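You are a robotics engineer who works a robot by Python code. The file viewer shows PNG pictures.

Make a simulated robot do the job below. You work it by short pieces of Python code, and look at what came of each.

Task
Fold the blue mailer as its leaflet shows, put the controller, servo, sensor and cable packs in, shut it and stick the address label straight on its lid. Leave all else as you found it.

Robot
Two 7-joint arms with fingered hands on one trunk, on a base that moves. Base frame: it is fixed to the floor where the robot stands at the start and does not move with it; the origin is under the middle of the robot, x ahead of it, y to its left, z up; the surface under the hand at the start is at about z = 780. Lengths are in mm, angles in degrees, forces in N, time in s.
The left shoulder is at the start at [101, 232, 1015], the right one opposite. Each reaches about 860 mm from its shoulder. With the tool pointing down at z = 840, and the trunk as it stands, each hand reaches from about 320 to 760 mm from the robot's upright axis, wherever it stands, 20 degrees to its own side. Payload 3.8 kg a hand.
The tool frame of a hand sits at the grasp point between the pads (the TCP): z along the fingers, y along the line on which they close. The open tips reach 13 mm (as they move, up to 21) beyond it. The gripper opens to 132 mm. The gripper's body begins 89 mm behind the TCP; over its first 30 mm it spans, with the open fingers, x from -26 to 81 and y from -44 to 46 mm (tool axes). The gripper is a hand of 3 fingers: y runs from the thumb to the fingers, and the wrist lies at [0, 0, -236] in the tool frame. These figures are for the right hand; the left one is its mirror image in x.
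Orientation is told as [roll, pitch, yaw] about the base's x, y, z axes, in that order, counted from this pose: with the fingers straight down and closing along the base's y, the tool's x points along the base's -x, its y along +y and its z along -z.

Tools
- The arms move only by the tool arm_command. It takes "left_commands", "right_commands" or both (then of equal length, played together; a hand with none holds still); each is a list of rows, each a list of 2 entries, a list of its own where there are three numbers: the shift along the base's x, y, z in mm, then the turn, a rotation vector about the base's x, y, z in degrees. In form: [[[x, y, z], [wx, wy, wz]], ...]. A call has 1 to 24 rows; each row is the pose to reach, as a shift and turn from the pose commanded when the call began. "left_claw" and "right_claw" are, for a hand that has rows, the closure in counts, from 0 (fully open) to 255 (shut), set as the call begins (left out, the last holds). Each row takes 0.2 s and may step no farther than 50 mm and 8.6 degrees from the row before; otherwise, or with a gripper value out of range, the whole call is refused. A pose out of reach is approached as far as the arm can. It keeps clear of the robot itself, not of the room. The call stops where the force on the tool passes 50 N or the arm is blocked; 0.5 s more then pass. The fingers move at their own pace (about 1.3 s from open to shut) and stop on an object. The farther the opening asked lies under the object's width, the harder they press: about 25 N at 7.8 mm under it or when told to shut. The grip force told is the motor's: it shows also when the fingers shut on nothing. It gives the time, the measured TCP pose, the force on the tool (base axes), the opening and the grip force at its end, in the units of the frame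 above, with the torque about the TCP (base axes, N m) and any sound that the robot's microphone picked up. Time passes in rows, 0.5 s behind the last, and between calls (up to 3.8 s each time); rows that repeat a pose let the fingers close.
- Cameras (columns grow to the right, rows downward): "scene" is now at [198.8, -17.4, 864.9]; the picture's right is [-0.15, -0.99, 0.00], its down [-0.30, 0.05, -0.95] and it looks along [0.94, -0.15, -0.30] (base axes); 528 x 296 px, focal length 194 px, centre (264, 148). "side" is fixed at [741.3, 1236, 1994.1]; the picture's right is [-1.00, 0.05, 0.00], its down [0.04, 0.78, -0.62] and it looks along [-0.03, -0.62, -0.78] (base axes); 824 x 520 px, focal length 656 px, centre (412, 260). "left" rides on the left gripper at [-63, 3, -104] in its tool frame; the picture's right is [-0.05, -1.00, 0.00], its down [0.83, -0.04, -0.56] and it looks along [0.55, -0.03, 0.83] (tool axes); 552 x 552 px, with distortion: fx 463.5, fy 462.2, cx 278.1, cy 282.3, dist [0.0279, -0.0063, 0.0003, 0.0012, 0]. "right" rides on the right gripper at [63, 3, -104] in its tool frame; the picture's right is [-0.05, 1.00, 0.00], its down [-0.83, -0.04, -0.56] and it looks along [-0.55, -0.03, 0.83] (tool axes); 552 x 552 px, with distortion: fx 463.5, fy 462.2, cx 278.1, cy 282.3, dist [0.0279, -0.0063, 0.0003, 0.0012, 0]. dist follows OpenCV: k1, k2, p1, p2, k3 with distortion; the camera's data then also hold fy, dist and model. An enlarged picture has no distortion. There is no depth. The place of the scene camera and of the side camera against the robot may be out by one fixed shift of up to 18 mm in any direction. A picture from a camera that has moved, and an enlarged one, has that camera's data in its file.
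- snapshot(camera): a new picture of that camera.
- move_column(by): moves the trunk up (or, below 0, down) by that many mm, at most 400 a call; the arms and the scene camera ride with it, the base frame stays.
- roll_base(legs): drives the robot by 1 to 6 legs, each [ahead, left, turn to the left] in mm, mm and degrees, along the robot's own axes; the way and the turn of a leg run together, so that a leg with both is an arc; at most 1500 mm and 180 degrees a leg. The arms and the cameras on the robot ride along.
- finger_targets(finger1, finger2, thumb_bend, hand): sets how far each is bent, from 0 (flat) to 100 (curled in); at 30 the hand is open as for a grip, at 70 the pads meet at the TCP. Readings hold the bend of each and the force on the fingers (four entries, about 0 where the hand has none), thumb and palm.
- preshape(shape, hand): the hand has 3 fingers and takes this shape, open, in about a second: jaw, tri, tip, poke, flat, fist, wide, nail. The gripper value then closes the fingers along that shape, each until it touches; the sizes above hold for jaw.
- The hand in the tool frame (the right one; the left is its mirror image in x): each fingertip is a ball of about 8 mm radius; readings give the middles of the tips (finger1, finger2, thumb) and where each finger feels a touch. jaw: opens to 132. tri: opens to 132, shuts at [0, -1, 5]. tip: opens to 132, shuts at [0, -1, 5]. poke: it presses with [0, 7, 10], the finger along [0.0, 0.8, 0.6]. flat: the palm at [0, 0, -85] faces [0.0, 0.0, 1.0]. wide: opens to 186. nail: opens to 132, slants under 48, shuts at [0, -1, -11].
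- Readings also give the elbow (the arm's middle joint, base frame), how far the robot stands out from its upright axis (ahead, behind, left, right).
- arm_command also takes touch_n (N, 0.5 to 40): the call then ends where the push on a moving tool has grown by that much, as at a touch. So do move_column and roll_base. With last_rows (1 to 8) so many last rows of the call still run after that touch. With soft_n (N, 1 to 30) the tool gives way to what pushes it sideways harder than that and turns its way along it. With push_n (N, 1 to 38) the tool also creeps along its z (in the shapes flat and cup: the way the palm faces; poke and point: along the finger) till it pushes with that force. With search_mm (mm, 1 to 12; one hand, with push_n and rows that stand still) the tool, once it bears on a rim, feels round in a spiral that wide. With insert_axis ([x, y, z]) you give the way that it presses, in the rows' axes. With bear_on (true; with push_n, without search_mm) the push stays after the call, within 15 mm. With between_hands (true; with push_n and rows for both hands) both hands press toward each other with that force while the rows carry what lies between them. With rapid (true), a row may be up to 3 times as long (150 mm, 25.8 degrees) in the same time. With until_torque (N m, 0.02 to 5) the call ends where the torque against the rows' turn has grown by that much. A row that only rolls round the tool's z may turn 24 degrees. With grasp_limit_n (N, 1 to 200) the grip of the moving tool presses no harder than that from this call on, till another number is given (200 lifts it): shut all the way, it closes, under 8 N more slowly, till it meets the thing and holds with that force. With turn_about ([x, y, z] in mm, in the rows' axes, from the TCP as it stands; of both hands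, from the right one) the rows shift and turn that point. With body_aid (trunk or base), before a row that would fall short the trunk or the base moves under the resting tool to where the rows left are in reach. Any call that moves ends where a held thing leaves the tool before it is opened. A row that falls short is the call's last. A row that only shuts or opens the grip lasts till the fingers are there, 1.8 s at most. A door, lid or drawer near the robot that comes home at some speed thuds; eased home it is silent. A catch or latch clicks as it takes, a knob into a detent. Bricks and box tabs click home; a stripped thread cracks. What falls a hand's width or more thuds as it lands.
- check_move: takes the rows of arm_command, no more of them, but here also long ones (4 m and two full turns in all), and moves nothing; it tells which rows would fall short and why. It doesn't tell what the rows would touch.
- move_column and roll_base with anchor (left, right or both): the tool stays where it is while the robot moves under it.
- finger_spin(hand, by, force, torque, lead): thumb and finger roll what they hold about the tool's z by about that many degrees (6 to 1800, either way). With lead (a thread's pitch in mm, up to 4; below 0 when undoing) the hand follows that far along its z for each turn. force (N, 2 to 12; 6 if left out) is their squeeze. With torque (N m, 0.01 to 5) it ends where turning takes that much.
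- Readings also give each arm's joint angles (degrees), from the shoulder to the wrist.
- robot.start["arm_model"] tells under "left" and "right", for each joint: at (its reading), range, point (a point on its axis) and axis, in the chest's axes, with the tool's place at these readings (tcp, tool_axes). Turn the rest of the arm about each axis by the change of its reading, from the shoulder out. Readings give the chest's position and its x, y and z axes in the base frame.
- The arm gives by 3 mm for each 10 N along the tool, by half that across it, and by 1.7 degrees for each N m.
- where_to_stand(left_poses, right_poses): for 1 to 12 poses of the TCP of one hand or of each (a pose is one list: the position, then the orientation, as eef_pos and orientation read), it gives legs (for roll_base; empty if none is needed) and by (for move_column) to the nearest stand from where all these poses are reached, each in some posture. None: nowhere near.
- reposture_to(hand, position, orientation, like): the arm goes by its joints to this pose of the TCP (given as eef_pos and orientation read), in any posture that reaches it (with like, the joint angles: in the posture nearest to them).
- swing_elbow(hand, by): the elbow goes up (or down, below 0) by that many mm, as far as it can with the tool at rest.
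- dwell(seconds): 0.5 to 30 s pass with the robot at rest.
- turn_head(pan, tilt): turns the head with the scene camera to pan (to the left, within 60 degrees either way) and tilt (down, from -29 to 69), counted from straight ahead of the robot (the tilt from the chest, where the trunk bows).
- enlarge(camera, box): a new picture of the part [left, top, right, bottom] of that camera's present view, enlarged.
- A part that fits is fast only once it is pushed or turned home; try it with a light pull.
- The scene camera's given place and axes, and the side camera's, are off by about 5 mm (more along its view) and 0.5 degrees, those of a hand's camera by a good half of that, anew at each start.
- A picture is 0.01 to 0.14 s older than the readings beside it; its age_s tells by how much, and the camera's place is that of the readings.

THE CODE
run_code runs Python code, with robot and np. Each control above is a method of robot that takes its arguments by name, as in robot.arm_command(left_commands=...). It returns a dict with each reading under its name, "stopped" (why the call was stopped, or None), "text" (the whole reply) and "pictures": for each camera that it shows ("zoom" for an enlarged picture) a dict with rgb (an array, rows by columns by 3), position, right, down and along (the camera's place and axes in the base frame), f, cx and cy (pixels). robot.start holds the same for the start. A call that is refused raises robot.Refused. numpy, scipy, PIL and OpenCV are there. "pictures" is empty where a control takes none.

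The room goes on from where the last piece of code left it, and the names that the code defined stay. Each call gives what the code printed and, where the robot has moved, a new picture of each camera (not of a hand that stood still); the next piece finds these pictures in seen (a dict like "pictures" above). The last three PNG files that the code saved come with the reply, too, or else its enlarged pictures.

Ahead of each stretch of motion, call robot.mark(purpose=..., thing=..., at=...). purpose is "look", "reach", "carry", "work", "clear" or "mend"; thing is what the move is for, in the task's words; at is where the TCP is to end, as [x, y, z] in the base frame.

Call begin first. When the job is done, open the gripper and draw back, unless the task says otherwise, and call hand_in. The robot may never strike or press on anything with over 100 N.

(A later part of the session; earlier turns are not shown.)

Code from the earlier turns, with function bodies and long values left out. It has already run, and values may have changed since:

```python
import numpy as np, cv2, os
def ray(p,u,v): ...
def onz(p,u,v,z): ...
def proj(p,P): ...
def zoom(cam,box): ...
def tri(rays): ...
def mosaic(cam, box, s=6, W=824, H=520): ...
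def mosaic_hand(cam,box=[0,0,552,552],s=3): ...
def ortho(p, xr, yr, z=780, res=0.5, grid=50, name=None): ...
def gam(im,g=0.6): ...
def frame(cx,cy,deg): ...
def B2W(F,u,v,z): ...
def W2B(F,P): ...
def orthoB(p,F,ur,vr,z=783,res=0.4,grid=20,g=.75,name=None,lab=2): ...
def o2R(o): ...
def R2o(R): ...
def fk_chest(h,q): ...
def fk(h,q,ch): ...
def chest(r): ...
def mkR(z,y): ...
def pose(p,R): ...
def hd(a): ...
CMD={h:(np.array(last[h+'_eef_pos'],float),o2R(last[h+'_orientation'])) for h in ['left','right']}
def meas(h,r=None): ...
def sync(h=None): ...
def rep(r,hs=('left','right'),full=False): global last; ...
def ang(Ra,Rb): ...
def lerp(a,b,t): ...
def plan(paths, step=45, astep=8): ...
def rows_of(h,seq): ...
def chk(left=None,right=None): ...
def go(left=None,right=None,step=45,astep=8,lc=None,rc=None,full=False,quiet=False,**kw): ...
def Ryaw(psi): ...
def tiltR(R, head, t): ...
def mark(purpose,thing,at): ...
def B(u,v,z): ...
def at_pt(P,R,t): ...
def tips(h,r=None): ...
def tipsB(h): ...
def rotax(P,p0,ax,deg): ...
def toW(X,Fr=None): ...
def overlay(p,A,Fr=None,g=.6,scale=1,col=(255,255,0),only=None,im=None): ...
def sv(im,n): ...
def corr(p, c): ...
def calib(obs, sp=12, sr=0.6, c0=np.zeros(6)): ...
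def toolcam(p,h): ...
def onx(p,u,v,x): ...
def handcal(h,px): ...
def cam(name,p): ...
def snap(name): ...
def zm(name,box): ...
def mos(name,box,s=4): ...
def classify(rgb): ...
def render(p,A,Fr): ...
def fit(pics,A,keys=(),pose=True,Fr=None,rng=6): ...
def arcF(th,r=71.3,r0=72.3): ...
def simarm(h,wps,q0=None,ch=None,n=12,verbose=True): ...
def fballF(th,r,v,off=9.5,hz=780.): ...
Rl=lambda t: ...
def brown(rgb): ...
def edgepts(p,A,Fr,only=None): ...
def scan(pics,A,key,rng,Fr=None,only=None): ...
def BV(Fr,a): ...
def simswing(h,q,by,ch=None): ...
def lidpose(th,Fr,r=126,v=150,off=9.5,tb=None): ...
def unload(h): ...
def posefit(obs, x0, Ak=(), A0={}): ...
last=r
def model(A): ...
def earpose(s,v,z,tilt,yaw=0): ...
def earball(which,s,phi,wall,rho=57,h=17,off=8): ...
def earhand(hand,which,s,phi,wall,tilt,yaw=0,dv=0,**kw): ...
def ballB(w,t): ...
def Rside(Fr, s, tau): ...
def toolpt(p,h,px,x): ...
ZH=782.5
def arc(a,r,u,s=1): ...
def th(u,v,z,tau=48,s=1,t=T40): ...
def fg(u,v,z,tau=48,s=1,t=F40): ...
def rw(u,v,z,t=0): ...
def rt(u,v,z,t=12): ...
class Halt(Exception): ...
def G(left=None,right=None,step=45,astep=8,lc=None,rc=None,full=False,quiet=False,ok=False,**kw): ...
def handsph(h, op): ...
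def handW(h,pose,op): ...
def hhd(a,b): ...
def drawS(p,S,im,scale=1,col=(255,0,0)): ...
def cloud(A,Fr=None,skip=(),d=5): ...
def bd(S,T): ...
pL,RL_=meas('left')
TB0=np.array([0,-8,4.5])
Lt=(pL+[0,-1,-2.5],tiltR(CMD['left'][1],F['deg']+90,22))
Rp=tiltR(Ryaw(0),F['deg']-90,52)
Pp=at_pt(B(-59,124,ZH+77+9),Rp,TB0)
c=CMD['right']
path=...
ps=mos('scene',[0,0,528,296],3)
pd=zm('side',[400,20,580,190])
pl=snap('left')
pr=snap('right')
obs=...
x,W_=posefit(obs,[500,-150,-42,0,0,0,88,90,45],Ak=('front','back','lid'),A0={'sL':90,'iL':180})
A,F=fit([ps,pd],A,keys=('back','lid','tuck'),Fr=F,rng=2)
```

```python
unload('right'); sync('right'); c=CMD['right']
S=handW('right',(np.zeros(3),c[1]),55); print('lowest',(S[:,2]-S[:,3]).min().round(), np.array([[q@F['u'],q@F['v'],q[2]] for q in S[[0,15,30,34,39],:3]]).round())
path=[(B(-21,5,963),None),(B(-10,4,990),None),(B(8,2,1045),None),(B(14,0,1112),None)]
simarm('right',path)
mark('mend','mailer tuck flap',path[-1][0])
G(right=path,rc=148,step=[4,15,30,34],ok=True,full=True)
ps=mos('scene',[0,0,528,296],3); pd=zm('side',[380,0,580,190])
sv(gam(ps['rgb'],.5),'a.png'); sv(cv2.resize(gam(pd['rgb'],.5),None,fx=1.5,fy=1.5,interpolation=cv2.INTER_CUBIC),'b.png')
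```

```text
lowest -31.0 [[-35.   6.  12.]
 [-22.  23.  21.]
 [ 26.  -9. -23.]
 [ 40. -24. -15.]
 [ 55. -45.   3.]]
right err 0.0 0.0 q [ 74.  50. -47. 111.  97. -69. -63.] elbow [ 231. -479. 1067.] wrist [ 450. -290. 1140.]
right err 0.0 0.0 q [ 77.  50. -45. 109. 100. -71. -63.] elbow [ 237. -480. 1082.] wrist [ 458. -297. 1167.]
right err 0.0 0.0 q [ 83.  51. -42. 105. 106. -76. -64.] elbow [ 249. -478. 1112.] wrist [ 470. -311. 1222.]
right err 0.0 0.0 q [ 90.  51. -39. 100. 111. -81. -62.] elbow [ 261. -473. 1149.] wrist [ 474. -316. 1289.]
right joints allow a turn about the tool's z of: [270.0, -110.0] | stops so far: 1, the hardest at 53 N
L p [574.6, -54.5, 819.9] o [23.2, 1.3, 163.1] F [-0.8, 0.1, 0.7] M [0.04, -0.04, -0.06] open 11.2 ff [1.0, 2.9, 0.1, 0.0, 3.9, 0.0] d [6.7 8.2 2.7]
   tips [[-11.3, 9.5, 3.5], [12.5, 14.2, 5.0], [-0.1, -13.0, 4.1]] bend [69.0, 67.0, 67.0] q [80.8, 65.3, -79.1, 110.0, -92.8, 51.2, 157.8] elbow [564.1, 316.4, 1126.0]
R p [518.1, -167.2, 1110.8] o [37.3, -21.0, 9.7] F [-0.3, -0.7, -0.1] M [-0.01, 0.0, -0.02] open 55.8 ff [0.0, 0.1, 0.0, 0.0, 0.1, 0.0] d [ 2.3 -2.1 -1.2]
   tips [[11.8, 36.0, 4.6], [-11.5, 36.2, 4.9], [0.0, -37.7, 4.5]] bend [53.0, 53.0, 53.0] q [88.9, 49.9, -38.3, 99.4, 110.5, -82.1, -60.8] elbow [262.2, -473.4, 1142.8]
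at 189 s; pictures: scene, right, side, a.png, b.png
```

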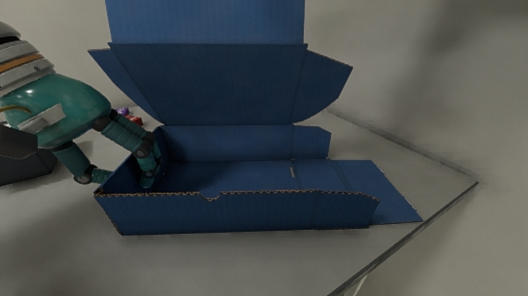

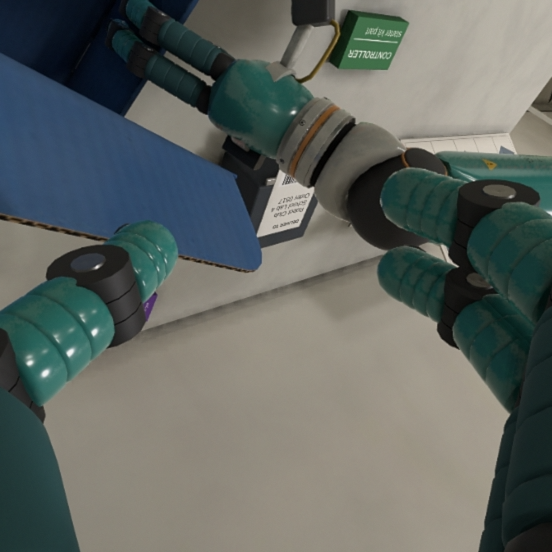

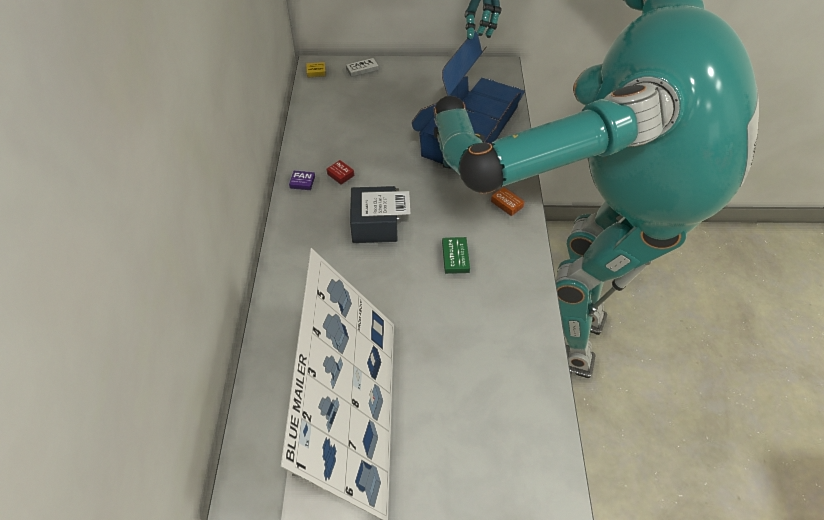

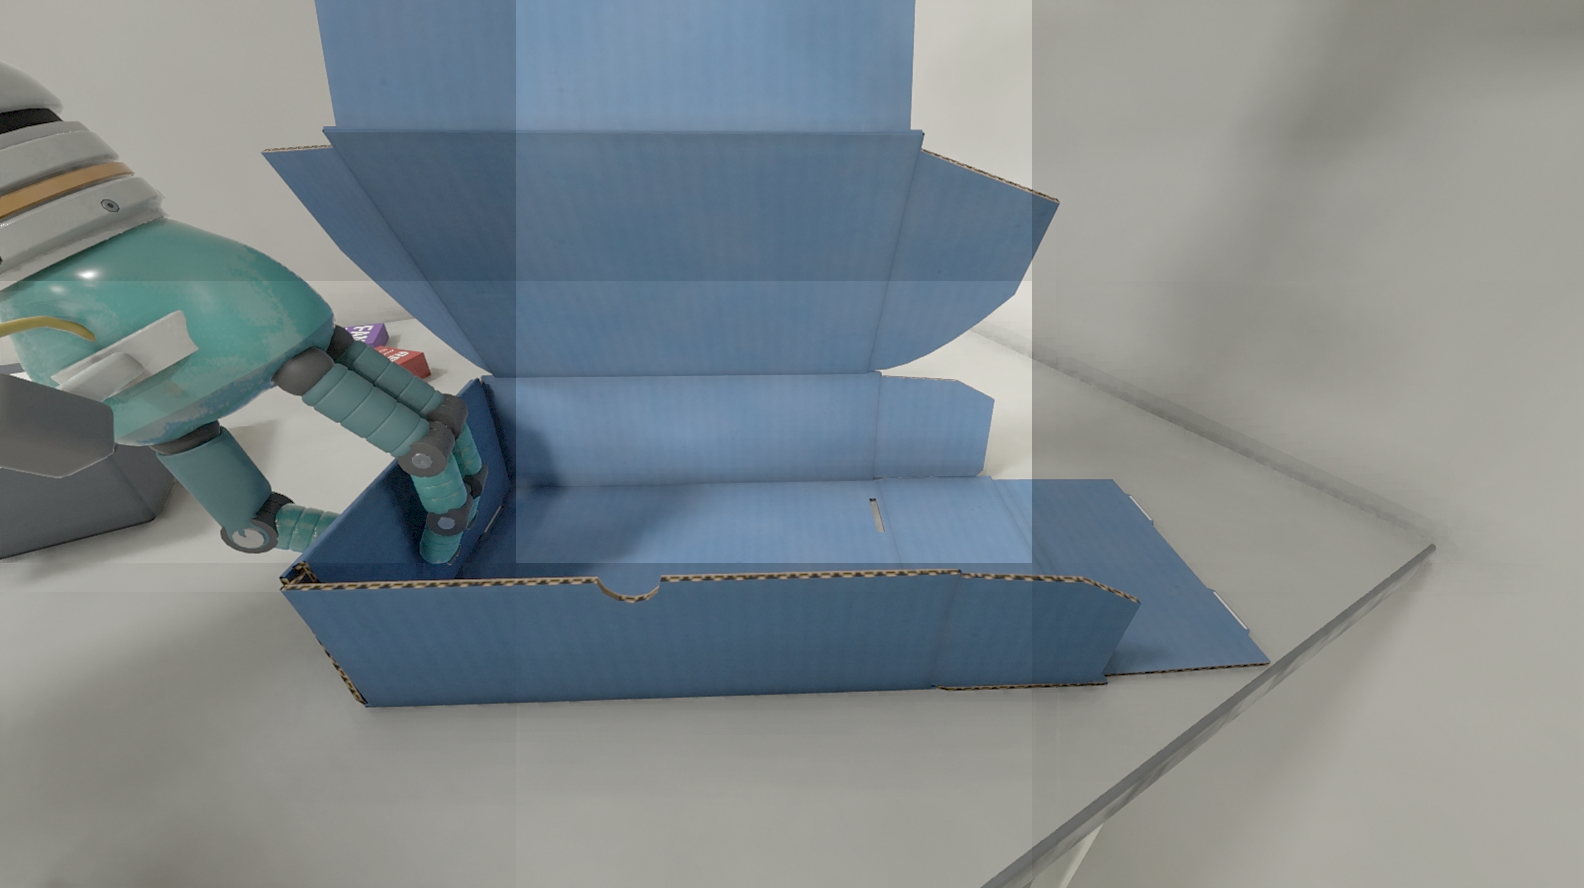

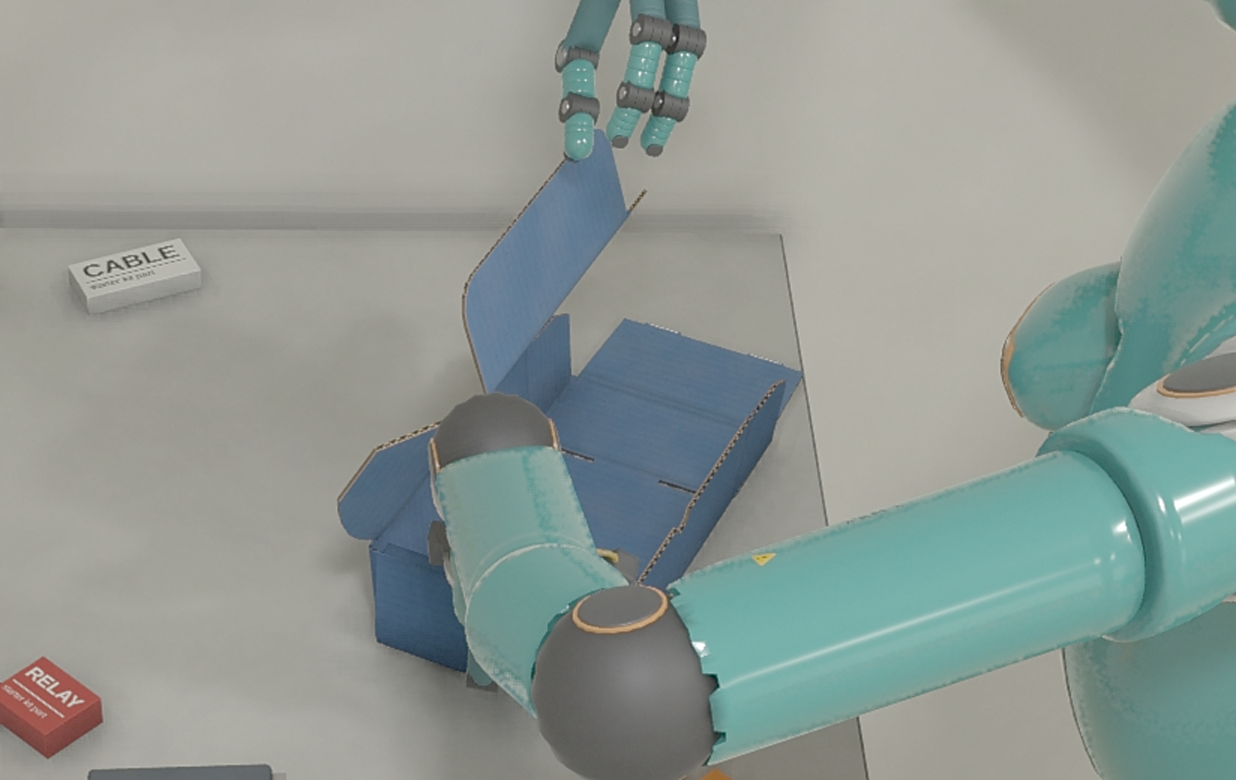

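```python
obs=[(ps,'base',0,(368,706)),(ps,'sR',0,(937,688)),(ps,'front',1,(285,589)),(ps,'front',5,(960,572)),(ps,'back',3,(875,478)),(ps,'iR',1,(1269,662)),(ps,'iR',2,(1114,480)),(ps,'lid',1,(324,129)),(ps,'lid',2,(922,131)),(ps,'back',2,(882,374))]
x,W_=posefit(obs,[520,-165,-28,0,0,0,88,85,30],Ak=('front','back','lid'),A0={'sL':90,'iL':180})
F=frame(*x[:3]); A.update(front=x[6],back=x[7],lid=x[8],tuck=-28,wL=-35)
A,F=fit([ps,pd],A,keys=('back','lid','tuck','wL'),Fr=F,rng=3)
sv(overlay(ps,A,F),'a.png'); sv(overlay(pd,A,F,scale=1.5),'b.png')
print(tipsB('left')); print(model(A)['tuck'].round(),model(A)['wL'].round())
```

```text
[ 524.5 -165.7  -28.9    0.     0.1    1.1   85.7   86.9   30.5] [ 1.9 -0.4  0.4  0.9 -1.1 -0.3  0.7 -1.  -0.6  0.   0.4  0.9 -1.6  0.5 -0.3  0.6 -0.1 -0.9  0.2 -0.7]
F [ 524.5 -165.7] -29.17 {'back': np.float64(86.9), 'lid': np.float64(29.7), 'tuck': np.float64(-43.8), 'wL': np.float64(-30.1)}
[[-19.4 109.3 820.2]
 [  4.9 109.5 821.2]
 [-12.6 131.7 811. ]]
[[  15.  104.  988.]
 [  29.  104. 1033.]
 [  33.   97. 1047.]
 [  35.   82. 1053.]
 [  35.  -82. 1053.]
 [  33.  -97. 1047.]
 [  29. -104. 1033.]
 [  15. -104.  988.]] [[ 80. 108. 859.]
 [ 86. 122. 865.]
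 [ 88. 135. 877.]
 [ 87. 150. 899.]
 [ 81. 164. 930.]
 [ 57. 164. 977.]
 [ 18. 108. 983.]]
at 189 s; pictures: a.png, b.png
```

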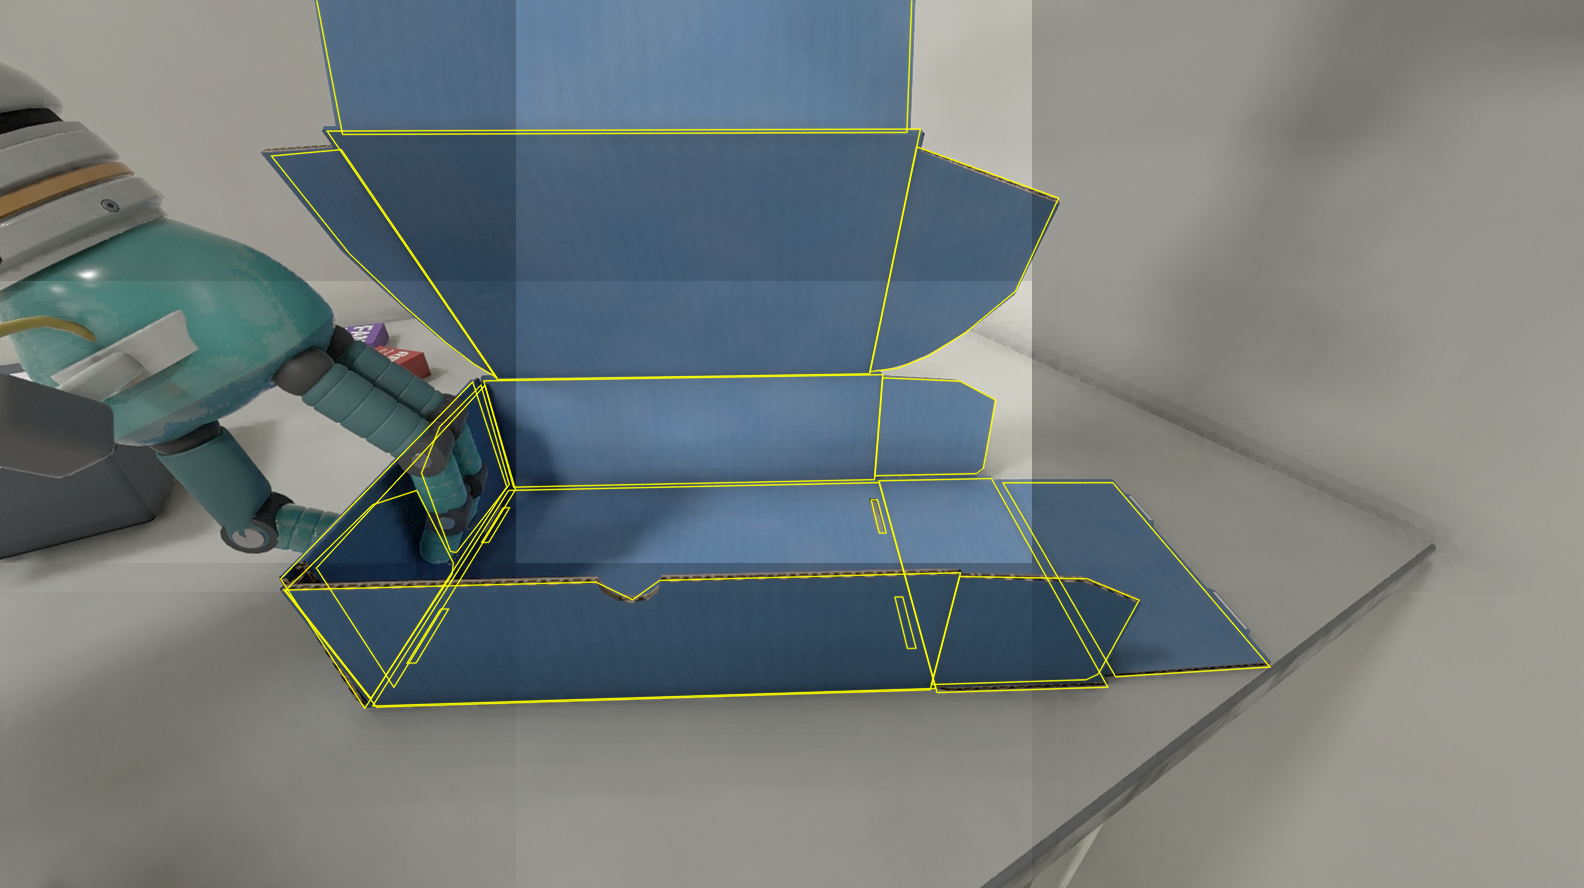

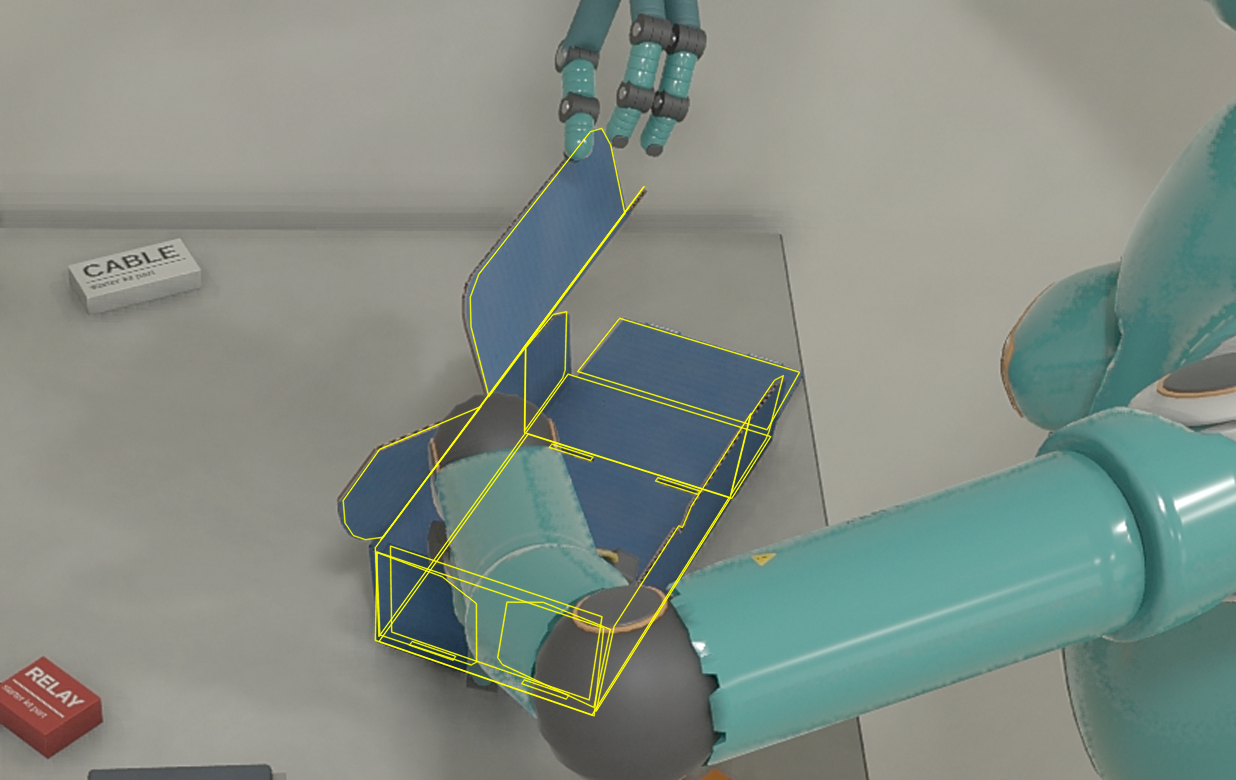

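```python
Fsave=F
for cx,cy,dg in ((575,35,-15),(575,35,-3),(560,0,-20),(580,60,-15)):
    F=frame(cx,cy,dg); print('==',cx,cy,dg, 'servo corner',W2B(F,[486,75,0]).round(),'label',W2B(F,[690,105,0]).round(),W2B(F,[690,185,0]).round(),'ctrl',W2B(F,[560,215,0]).round(),W2B(F,[620,215,0]).round(),'relay',W2B(F,[830,-40,0]).round())
    Rp=tiltR(Ryaw(dg+18),dg-90,52); Pp=at_pt(B(-59,124,ZH+86),Rp,TB0)
    simarm('right',[Pp,earhand('right','b',-1,0,87,45),earhand('right','b',-1,132,87,45,18),earhand('right','f',-1,0,85,35),th(-35,288,12,48,-1),th(-22,100,127,48,-1),fg(0,228,118,48,-1),th(-5,130,40,2,-1)])
F=Fsave
```

```text
== 575 35 -15 servo corner [-96.  16.   0.] label [93. 97.  0.] [ 72. 175.   0.] ctrl [-61. 170.   0.] [ -3. 186.   0.] relay [266.  -6.   0.]
right err 0.0 0.0 q [ 79.   5. -66.  82.  72. -46. -35.] elbow [ 341. -261. 1003.] wrist [ 500.   -8. 1023.]
right err 0.0 0.0 q [  71.   32.  -56.   71.  102.  -61. -154.] elbow [ 274. -408. 1005.] wrist [ 556. -316.  969.]
right err 0.0 0.0 q [  72.   29.  -63.   85.   91.  -52. -116.] elbow [ 283. -392. 1000.] wrist [ 521. -213.  975.]
right err 0.0 0.0 q [  67.   48.  -67.  111.   81.  -54. -120.] elbow [ 214. -471. 1025.] wrist [ 421. -258.  989.]
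right err 0.0 0.0 q [ 60.  58. -58. 100. 111. -52. -65.] elbow [ 155. -503. 1035.] wrist [ 425. -389.  976.]
right err 0.0 0.0 q [ 83.  40. -64. 103.  97. -50. -28.] elbow [ 288. -434. 1078.] wrist [ 486. -210. 1091.]
right err 0.0 0.0 q [ 69.  56. -57.  98. 113. -57. -58.] elbow [ 192. -498. 1061.] wrist [ 465. -377. 1041.]
right err 0.0 0.0 q [ 99.  17. -83.  81.  85. -78. -15.] elbow [ 369. -309. 1119.] wrist [ 542.  -70. 1064.]
== 575 35 -3 servo corner [-91.  35.   0.] label [111.  76.   0.] [107. 156.   0.] ctrl [-24. 179.   0.] [ 36. 182.   0.] relay [259. -62.   0.]
right err 0.0 0.0 q [ 78.   6. -64.  81.  85. -52. -53.] elbow [ 339. -267. 1000.] wrist [ 510.  -23. 1023.]
right err 16.2 3.4 q [  75.   21.  -48.   53.   97.  -74. -166.] elbow [ 314. -353. 1009.] wrist [ 607. -301.  981.]
right err 0.0 0.0 q [  71.   19.  -52.   68.   94.  -68. -137.] elbow [ 304. -346.  986.] wrist [ 574. -219.  975.]
right err 0.0 0.0 q [  64.   39.  -54.   95.   88.  -71. -145.] elbow [ 230. -439.  990.] wrist [ 485. -283.  989.]
right err 0.0 0.0 q [ 64.  42. -48.  75. 109. -76. -81.] elbow [ 222. -454. 1004.] wrist [ 516. -410.  976.]
right err 0.0 0.0 q [ 78.  31. -52.  89. 102. -68. -49.] elbow [ 302. -398. 1041.] wrist [ 539. -223. 1091.]
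right err 0.0 0.0 q [ 72.  40. -47.  72. 110. -79. -75.] elbow [ 258. -443. 1034.] wrist [ 553. -391. 1041.]
right err 0.0 0.0 q [ 94.  14. -74.  74.  79. -84. -33.] elbow [ 367. -298. 1090.] wrist [ 564.  -75. 1064.]
== 560 0 -20 servo corner [-95.  45.   0.] label [ 86. 143.   0.] [ 59. 218.   0.] ctrl [-74. 202.   0.] [-17. 223.   0.] relay [267.  55.   0.]
right err 0.0 0.0 q [ 76.  10. -65.  91.  65. -47. -26.] elbow [ 330. -293.  994.] wrist [ 481.  -36. 1023.]
right err 0.0 0.0 q [  67.   42.  -59.   82.  103.  -55. -149.] elbow [ 233. -451. 1014.] wrist [ 510. -348.  969.]
right err 0.0 0.0 q [  70.   38.  -66.   95.   89.  -46. -108.] elbow [ 256. -431. 1011.] wrist [ 485. -243.  975.]
right err 0.0 0.0 q [  67.   56.  -71.  119.   78.  -49. -113.] elbow [ 184. -496. 1045.] wrist [ 381. -278.  989.]
right err 0.0 0.0 q [ 58.  68. -62. 108. 114. -44. -65.] elbow [ 112. -525. 1064.] wrist [ 374. -409.  976.]
right err 0.0 0.0 q [ 84.  49. -68. 112.  95. -43. -21.] elbow [ 259. -467. 1100.] wrist [ 450. -237. 1091.]
right err 0.0 0.0 q [ 67.  67. -60. 107. 115. -49. -57.] elbow [ 145. -523. 1087.] wrist [ 414. -401. 1041.]
right err 0.0 0.0 q [ 99.  25. -85.  90.  85. -76.  -8.] elbow [ 357. -346. 1129.] wrist [ 517. -102. 1064.]
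== 580 60 -15 servo corner [-95. -10.   0.] label [95. 72.  0.] [ 74. 149.   0.] ctrl [-59. 145.   0.] [ -1. 160.   0.] relay [267. -32.   0.]
right err 0.0 0.0 q [ 81.   1. -66.  78.  72. -45. -35.] elbow [ 347. -237. 1008.] wrist [ 505.   17. 1023.]
right err 0.0 0.0 q [  72.   30.  -58.   70.  100.  -59. -152.] elbow [ 283. -397. 1005.] wrist [ 561. -291.  969.]
right err 0.0 0.0 q [  73.   26.  -65.   84.   89.  -51. -113.] elbow [ 295. -376. 1001.] wrist [ 526. -188.  975.]
right err 0.0 0.0 q [  70.   45.  -70.  110.   79.  -53. -116.] elbow [ 233. -458. 1024.] wrist [ 426. -233.  989.]
right err 0.0 0.0 q [ 61.  56. -60. 102. 107. -51. -60.] elbow [ 168. -496. 1030.] wrist [ 430. -364.  976.]
right err 0.0 0.0 q [ 84.  36. -65. 102.  94. -50. -25.] elbow [ 302. -416. 1075.] wrist [ 491. -185. 1091.]
right err 0.0 0.0 q [ 70.  53. -57.  99. 109. -56. -54.] elbow [ 204. -489. 1055.] wrist [ 470. -352. 1041.]
right err 0.0 0.0 q [100.  13. -82.  77.  85. -78. -15.] elbow [ 375. -285. 1117.] wrist [ 547.  -45. 1064.]
at 189 s; pictures: none, as the robot has not moved
```

```python
pl_,Rl_=meas('left'); CMD['left']=(pl_-np.array([-0.3,1.2,2.0]),Rl_)
Fn=frame(578,33,-4)
Lg=(B2W(Fn,-6,120,CMD['left'][0][2]+0.5),tiltR(Ryaw(176.5),86,22))
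Rp=tiltR(Ryaw(14),-94,52); Pp=at_pt(B2W(Fn,-59,124,ZH+86),Rp,TB0)
c=CMD['right']; cl=CMD['left']
wl=[(lerp(cl,Lg,.12)[0]+[8,0,0],lerp(cl,Lg,.1)[1]),(lerp(cl,Lg,.5)[0]+[20,0,0],lerp(cl,Lg,.65)[1]),Lg]
wr=[(c[0]+[-15,5,0],None),(c[0]+[-30,50,-15],lerp(c,Pp,.3)[1]),(B2W(Fn,-80,-10,1010),lerp(c,Pp,.6)[1])]
simarm('left',wl); simarm('right',wr)
for p,R in plan({'left':wl},step=25)['left']:
    dg=R2o(R)[2]-180.5; Fi=frame(0,0,dg); cc=p-(-6*Fi['u']+120*Fi['v']); Fi=frame(cc[0],cc[1],dg)
    print(W2B(Fi,[486,75,0])[:2].round(),W2B(Fi,[446,28,0])[:2].round(),W2B(Fi,[690,105,0])[:2].round(),end=' | ')
```

```text
left err 0.0 0.0 q [ 79.  69. -79. 111. -91.  50. 156.] elbow [ 555.  339. 1131.] wrist [ 604.   60. 1035.]
left err 0.0 0.0 q [ 75.  82. -79. 116. -89.  47. 154.] elbow [ 523.  399. 1155.] wrist [ 609.  138. 1037.]
left err 0.0 0.0 q [ 67.  99. -80. 122. -82.  39. 143.] elbow [ 463.  461. 1199.] wrist [ 587.  241. 1038.]
right err 0.0 0.0 q [ 88.  52. -37. 104. 111. -81. -58.] elbow [ 254. -477. 1143.] wrist [ 458. -312. 1288.]
right err 0.0 0.0 q [ 87.  48. -39. 108. 110. -77. -53.] elbow [ 266. -466. 1129.] wrist [ 453. -277. 1266.]
right err 0.0 0.0 q [ 86.  29. -53. 106.  93. -64. -42.] elbow [ 325. -387. 1078.] wrist [ 473. -144. 1170.]
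[-129.  206.] [-154.  150.] [ 57. 294.] | [-129.  195.] [-154.  138.] [ 59. 280.] | [-125.  178.] [-152.  123.] [ 65. 258.] | [-122.  162.] [-151.  107.] [ 70. 235.] | [-121.  146.] [-151.   92.] [ 74. 212.] | [-120.  129.] [-153.   77.] [ 77. 190.] | [-114.  111.] [-147.   59.] [ 84. 168.] | [-108.   92.] [-142.   41.] [ 91. 146.] | [-103.   73.] [-138.   23.] [ 97. 124.] | [-99.  54.] [-134.    4.] [102. 102.] | [-95.  35.] [-131.  -14.] [107.  80.] |
at 189 s; pictures: none, as the robot has not moved
```

```python
mark('carry','mailer',Lg[0])
G(left=wl,right=wr,step=[12,30,35],lc=255,rc=255,grasp_limit_n=10,full=True)
ps=mos('scene',[0,0,360,296],3); pd=zm('side',[370,70,570,260])
A,F=fit([ps,pd],A,keys=('back','lid','tuck','wL'),Fr=Fn,rng=4)
sv(overlay(ps,A,F),'a.png'); sv(overlay(pd,A,F,scale=1.5),'b.png'); print(tipsB('left'))
```

```text
left joints allow a turn about the tool's z of: [310.0, -30.0] | right joints allow a turn about the tool's z of: [260.0, -120.0] | stops so far: 1, the hardest at 53 N
L p [579.4, 154.0, 817.2] o [22.2, 0.1, 176.4] F [0.8, 0.9, 0.0] M [0.06, 0.03, -0.01] open 9.8 ff [4.2, 3.9, 0.0, 0.1, 8.6, 0.1] d [-1.   0.9 -1.2]
   tips [[-11.3, 9.5, 3.5], [12.6, 11.9, 5.0], [0.1, -11.9, 2.4]] bend [69.0, 68.0, 67.0] q [64.5, 98.6, -77.8, 122.0, -82.1, 39.0, 142.9] elbow [463.0, 461.4, 1198.1]
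R p [500.9, 25.3, 1003.7] o [45.7, -16.3, 7.5] F [0.3, 0.0, -0.4] M [0.01, 0.04, 0.02] open 0.0 ff [0.0, 0.0, 0.0, 0.0, 0.1, 0.0] d [ 3.4 -3.3 -6.3]
   tips [[11.6, 4.0, 4.2], [-12.6, 4.3, 4.7], [-0.1, -3.4, 2.2]] bend [72.0, 72.0, 71.0] q [84.5, 29.0, -52.7, 104.9, 93.1, -63.9, -43.2] elbow [319.9, -387.4, 1072.4]
F [571.  33.] -8.67 {'back': np.float64(86.9), 'lid': np.float64(27.7), 'tuck': np.float64(-46.2), 'wL': np.float64(-27.1)}
[[-20.3 109.8 817.5]
 [  3.8 109.1 817.1]
 [-10.7 131.  810.5]]
at 192 s; pictures: scene, right, left, side, a.png, b.png
```

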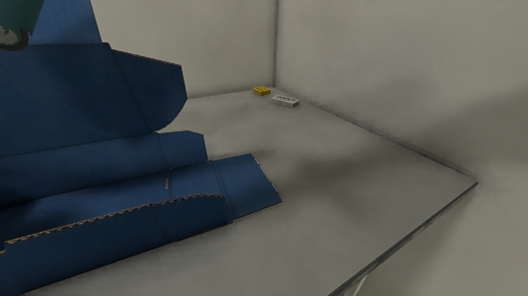

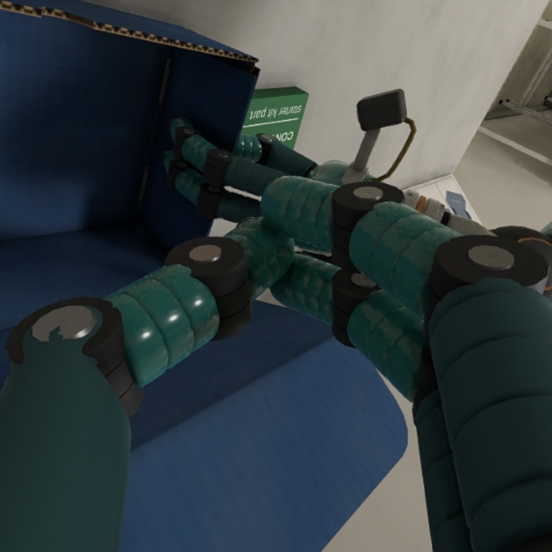

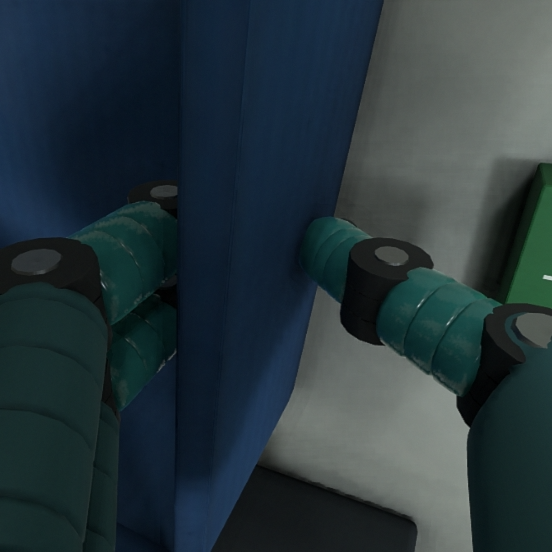

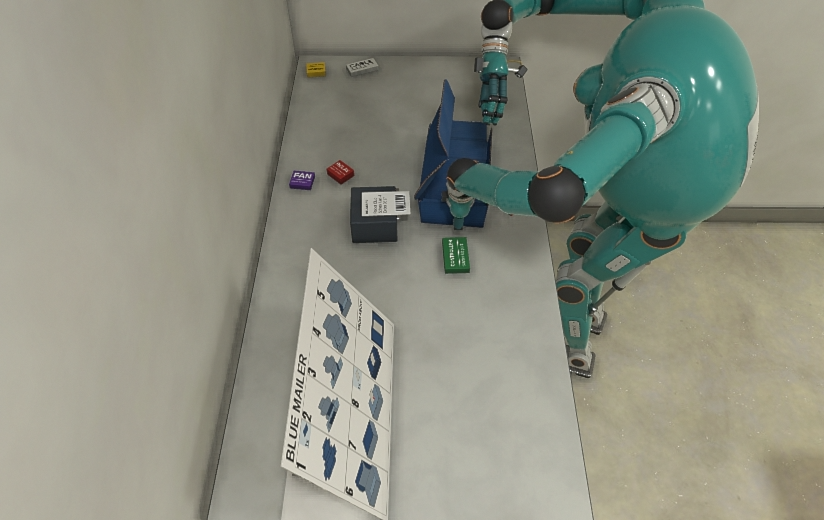

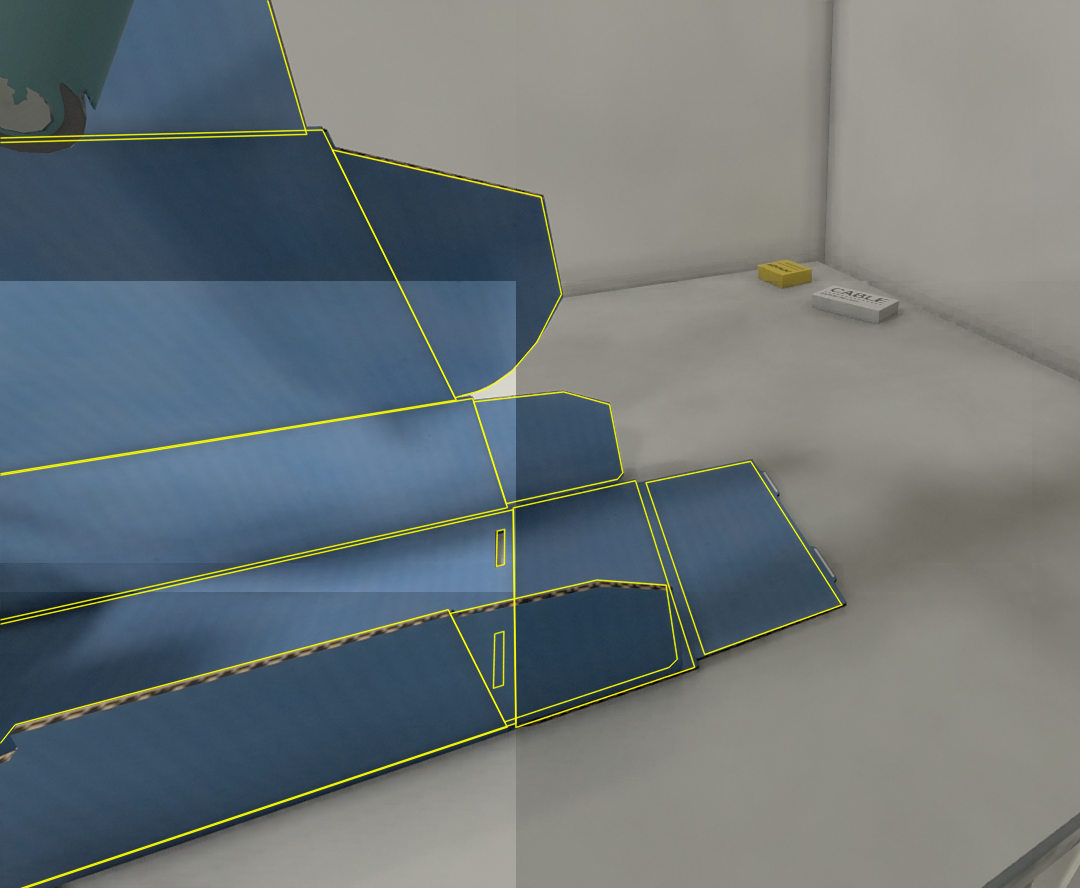

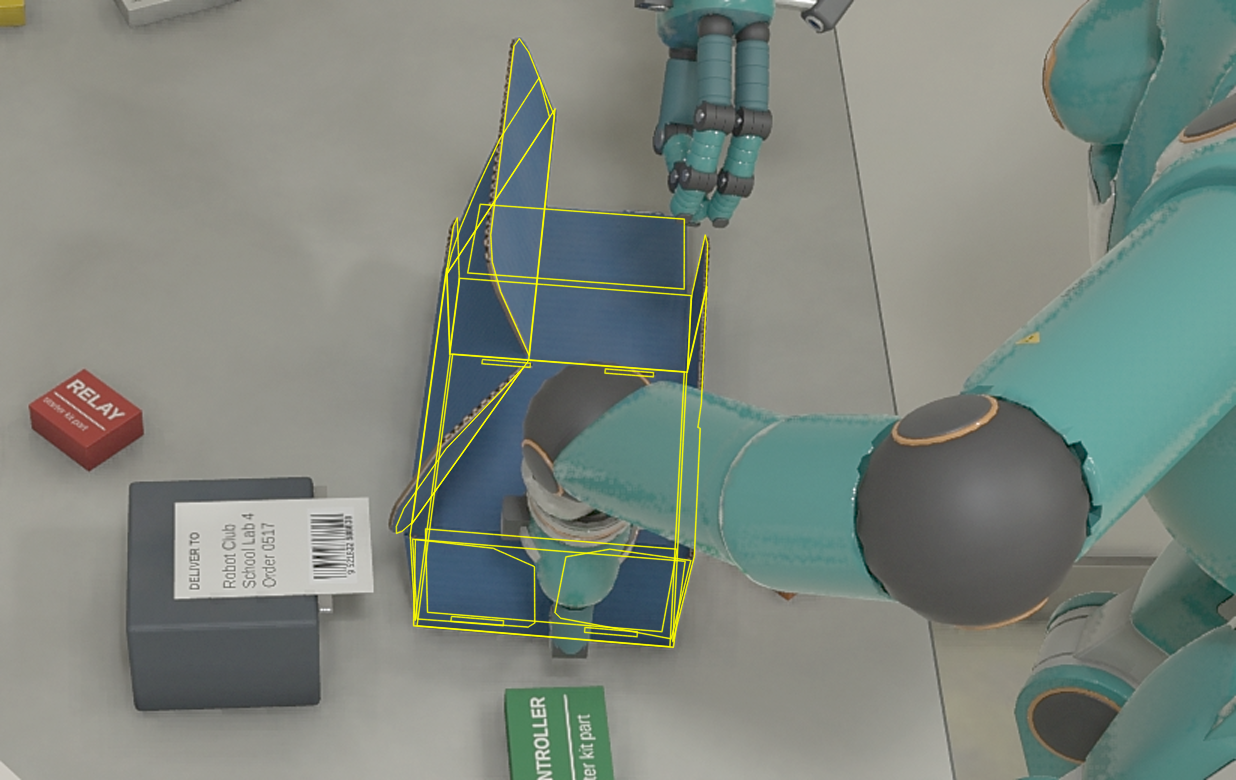

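```python
sync('right')
Rp=tiltR(Ryaw(F['deg']+18),F['deg']-90,52); Pp=at_pt(B(-60,124,ZH+77+9),Rp,TB0)
path=[(B(-70,55,925),Rp),(Pp[0]-22*F['v']+[0,0,14],Rp),(Pp[0]+[0,0,9],Rp)]
SL=handW('left',meas('left'),4); Tb=cloud(A,F)
cl_=[(round(hhd(handW('right',p,0),SL)),round(bd(handW('right',p,0),Tb))) for p in plan({'right':path})['right']]; print(cl_)
assert min(min(c) for c in cl_)>2
mark('look','mailer',meas('right')[0]); rep(robot.turn_head(pan=28,tilt=32),())
mark('reach','mailer left side wall',path[-1][0])
G(right=path,rc=255,grasp_limit_n=25,step=[40,35,23],full=True)
print(tipsB('right'))
ps=mos('scene',[60,60,400,280],3); pr=snap('right'); pl=snap('left')
sv(overlay(ps,A,F),'a.png'); sv(np.hstack([gam(pl['rgb'],.5),gam(pr['rgb'],.5)]),'b.png')
```

```text
[(111, 57), (82, 47), (53, 38), (28, 34), (12, 18), (0, 8)]
Traceback (most recent call last):
  File "code100", line 6, in <module>
    assert min(min(c) for c in cl_)>2
           ^^^^^^^^^^^^^^^^^^^^^^^^^^
AssertionError
at 192 s; pictures: none, as the robot has not moved
```

```python
S=handW('right',path[-1],0); D=np.linalg.norm(S[:,None,:3]-SL[None,:,:3],axis=2)-S[:,None,3]-SL[None,:,3]; i,j=np.unravel_index(D.argmin(),D.shape); print(i,j,W2B(F,S[i,:3]).round(),W2B(F,SL[j,:3]).round())
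Tb1=cloud(A,F,skip=('sL','iL','feL','beL')); res=[]
pl_,Rl_=meas('left')
for tl in (0,6):
  SL2=handW('left',(pl_,tiltR(Rl_,F['deg']+90,tl)),4)
  for dpsi in(0,9,18,27):
    for H in(-80,-90,-100,-110,-120):
      for t in(45,52,60):
        for u in(-56,-62,-66):
            R=tiltR(Ryaw(F['deg']+dpsi),F['deg']+H,t); P=at_pt(B(u,123,ZH+86),R,TB0); S=handW('right',P,0); S2=S+[0,0,7,0]
            dl=S[34,:3]-S[30,:3]
            res.append((min(hhd(S,SL2),hhd(S2,SL2),bd(S,Tb1)+2),tl,dpsi,H,t,u,bd(S,Tb1),np.degrees(np.arcsin(dl[2]/np.linalg.norm(dl)))))
res.sort(reverse=True)
for tl in(0,6):
    for r_ in [r_ for r_ in res if r_[1]==tl][:6]: print(np.round(r_,1))
```

```text
6 61 [-82. 125. 913.] [-81. 154. 922.]
[  7.1   0.   18.  -80.   60.  -66.    7.9 -11.5]
[  6.9   0.   18.  -90.   60.  -62.   14.3 -10.2]
[  6.6   0.   18.  -90.   60.  -56.   17.1 -10.2]
[  5.9   0.   18.  -80.   60.  -62.    3.9 -11.5]
[  5.8   0.   27.  -80.   60.  -62.    5.1 -10.4]
[   5.8    0.    18.  -100.    60.   -56.    15.5   -7.9]
[ 13.6   6.   18.  -90.   60.  -62.   14.3 -10.2]
[  13.3    6.    18.  -100.    60.   -62.    13.5   -7.9]
[ 12.6   6.   18.  -90.   60.  -66.   10.6 -10.2]
[ 12.3   6.   27.  -90.   60.  -66.   11.3  -8.2]
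[  11.9    6.     9.  -100.    60.   -62.     9.9  -10. ]
[  11.8    6.    18.  -100.    60.   -66.     9.8   -7.9]
at 192 s; pictures: none, as the robot has not moved
```

```python
Rp=tiltR(Ryaw(F['deg']+18),F['deg']-90,60); Pp=at_pt(B(-61,123,ZH+86),Rp,TB0)
path=[(B(-70,50,925),Rp),(Pp[0]-22*F['v']+[0,0,15],Rp),(Pp[0]+[0,0,8],Rp)]
cl_=[(round(hhd(handW('right',p,0),SL)),round(bd(handW('right',p,0),Tb))) for p in plan({'right':path})['right']]; print(cl_)
assert min(min(c) for c in cl_)>2
mark('look','mailer',meas('right')[0]); rep(robot.turn_head(pan=28,tilt=32),())
mark('reach','mailer left side wall',path[-1][0])
G(right=path,rc=255,grasp_limit_n=25,step=[40,35,23],full=True)
print(tipsB('right'))
ps=mos('scene',[60,60,400,280],3); pr=snap('right'); pl=snap('left')
sv(overlay(ps,A,F),'a.png'); sv(np.hstack([gam(pl['rgb'],.5),gam(pr['rgb'],.5)]),'b.png')
```

```text
[(113, 56), (86, 44), (58, 38), (32, 32), (13, 19), (7, 5)]
stops so far: 1, the hardest at 53 N
right joints allow a turn about the tool's z of: [230.0, -120.0] | stops so far: 1, the hardest at 53 N
L p [580.3, 154.6, 817.8] o [22.1, 0.1, 176.3] F [0.1, 0.6, -0.6] M [0.05, -0.03, 0.01] open 9.2 ff [4.7, 3.6, 0.1, 0.1, 8.7, 0.0] d [-0.1  1.5 -0.6]
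   tips [[-11.3, 9.5, 3.5], [12.6, 11.9, 5.0], [0.1, -11.9, 2.4]] bend [69.0, 68.0, 67.0] q [64.6, 98.4, -77.8, 121.9, -82.1, 39.1, 142.8] elbow [460.9, 462.3, 1195.3]
R p [526.7, 164.7, 887.0] o [58.7, -15.6, 0.5] F [0.4, -0.3, -0.5] M [-0.01, 0.0, -0.04] open 0.0 ff [0.0, 0.1, 0.0, 0.1, 0.1, 0.1] d [-0.1  0.6  1.7]
   tips [[11.7, 2.0, 4.1], [-12.3, 2.2, 3.2], [0.3, -0.3, 2.1]] bend [73.0, 73.0, 71.0] q [72.7, 7.4, -62.3, 84.9, 82.3, -44.4, -51.3] elbow [319.0, -276.2, 976.5]
[[-75.4 126.2 883.4]
 [-52.6 129.2 890.5]
 [-63.8 125.2 885.6]]
at 195 s; pictures: scene, right, side, a.png, b.png
```

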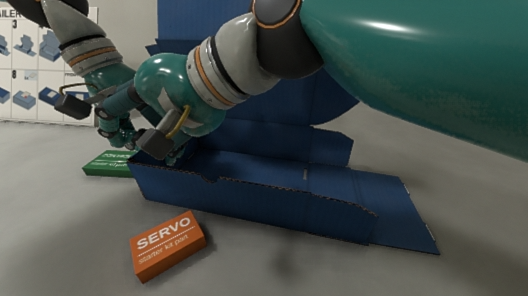

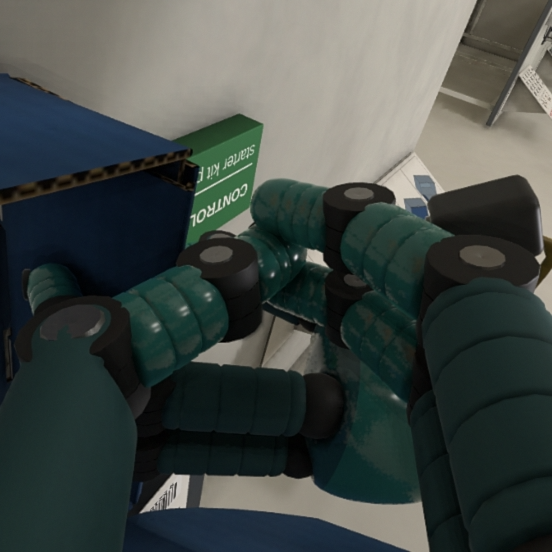

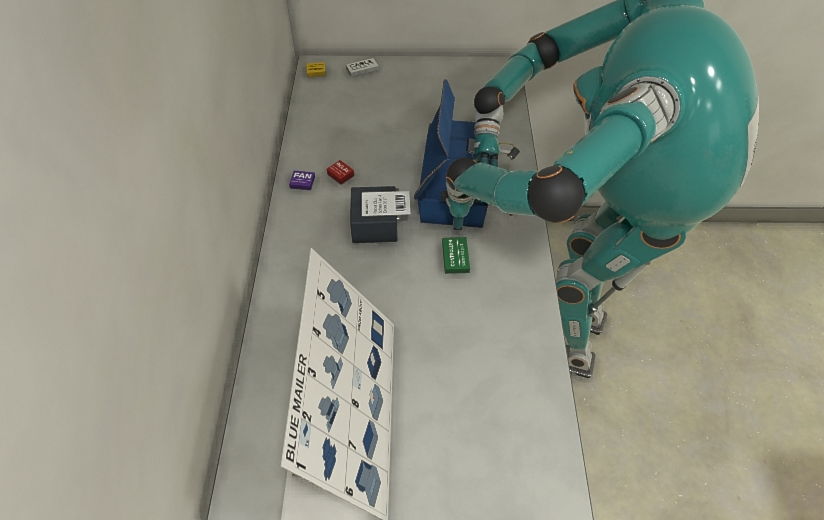

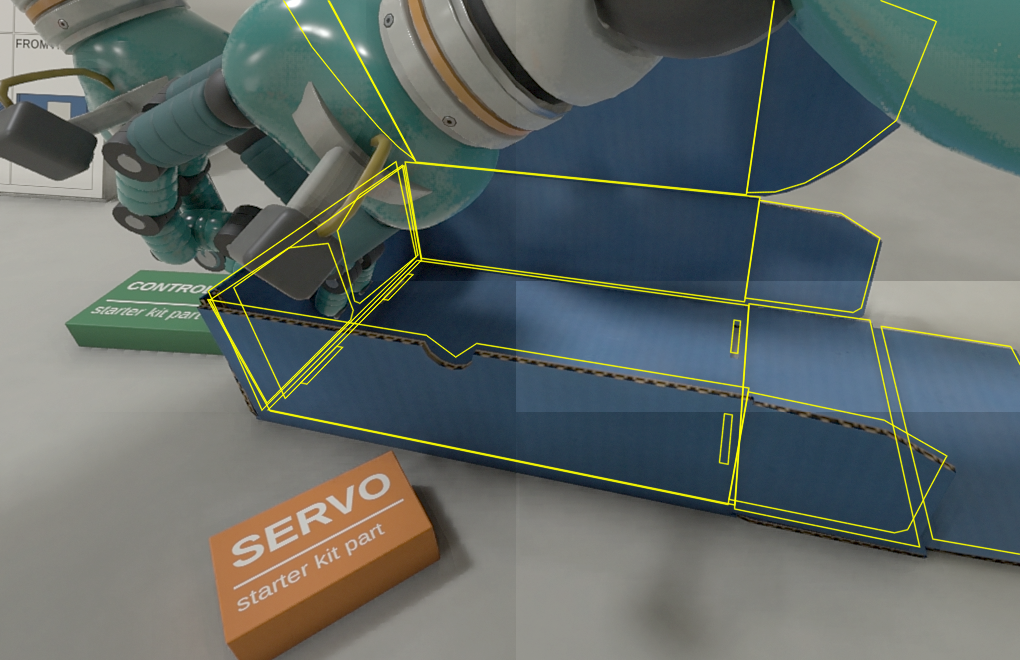

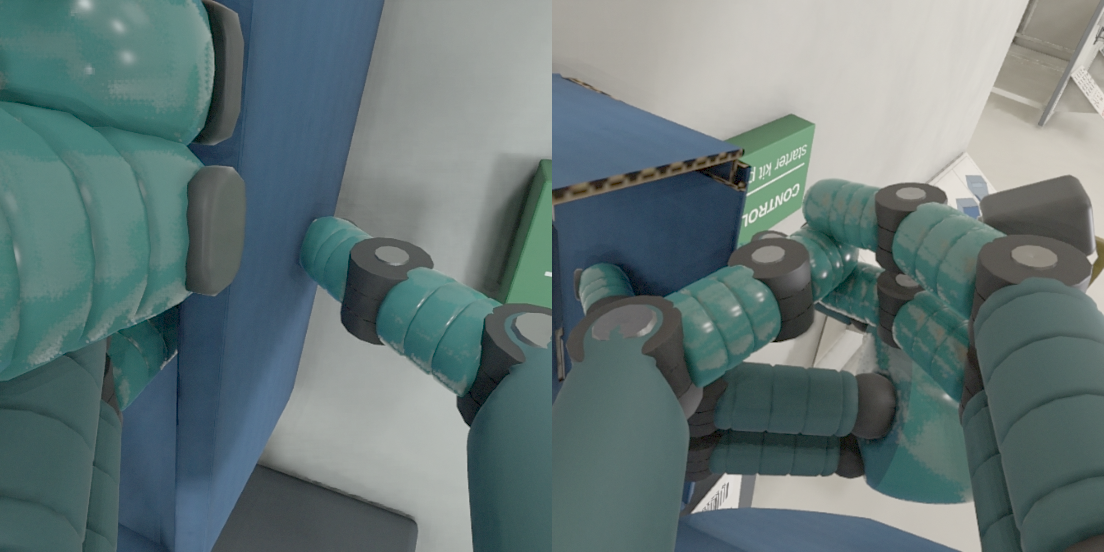

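```python
pr=snap('right'); print('thumb kn',toolpt(pr,'right',(772-552,255),10),'mid',toolpt(pr,'right',(623-552,322),11),'finger kn',toolpt(pr,'right',(911-552,193),22),'mid',toolpt(pr,'right',(1034-552,256),23))
def handsph(h,op):
    s=1 if h=='right' else -1; yb=8+op/2; X=[-14,0,40,60,132]
    dk=np.array([np.interp(op,X,[16,21,42,49,80]),np.interp(op,X,[-8,-10,-13,-15,-17])])
    mk=np.array([np.interp(op,X,[37,41,52,57,72]),np.interp(op,X,[-33,-35,-42,-45,-50])])
    ch=[(np.array([yb,4.5 if op>=0 else 3]),8),(dk,10.5),(mk,12),(np.array([30,-86.]),12)]
    S=[]
    for x,sg in((12,1),(-12,1),(0,-1)):
        for (a,ra),(b,rb) in zip(ch,ch[1:]):
            for t in np.linspace(0,1,5): q=a+(b-a)*t; S.append([x,sg*q[0],q[1],ra+(rb-ra)*t])
    for z in(-113,-130,-148):
        for y in(-16,0,16): S.append([0,y,z,31])
    S+=[[0,0,-180,37],[0,0,-205,34],[0,0,-236,42]]
    for z in(-104,-122,-140): S.append([-38*s,0,z,14])
    S+=[[45*s,0,-122,10],[68*s,3,-112,17],[78*s,3,-126,17],[60*s,0,-150,10]]
    return np.array(S,float)
SL=handW('left',meas('left'),4); p0,R0_=meas('right')
for dv in(0,5,10):
    S=handW('right',(p0+dv*F['v']+2*F['u']+[0,0,-12],R0_),-14); print(dv,round(hhd(S,SL),1),round(bd(S,Tb1),1),W2B(F,S[34,:3]).round(1),W2B(F,S[39,:3]).round(1))
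```

```text
thumb kn [ 10.  -12.8 -16.6] mid [ 11.  -36.9 -39.8] finger kn [ 22.   17.5 -14.2] mid [ 23.  32. -43.]
0 11.0 9.2 [-56.7 109.  865.8] [-50.2  77.3 861.1]
5 9.5 11.7 [-56.7 114.  865.8] [-50.2  82.3 861.1]
10 4.7 15.1 [-56.7 119.  865.8] [-50.2  87.3 861.1]
at 195 s; pictures: none, as the robot has not moved
```

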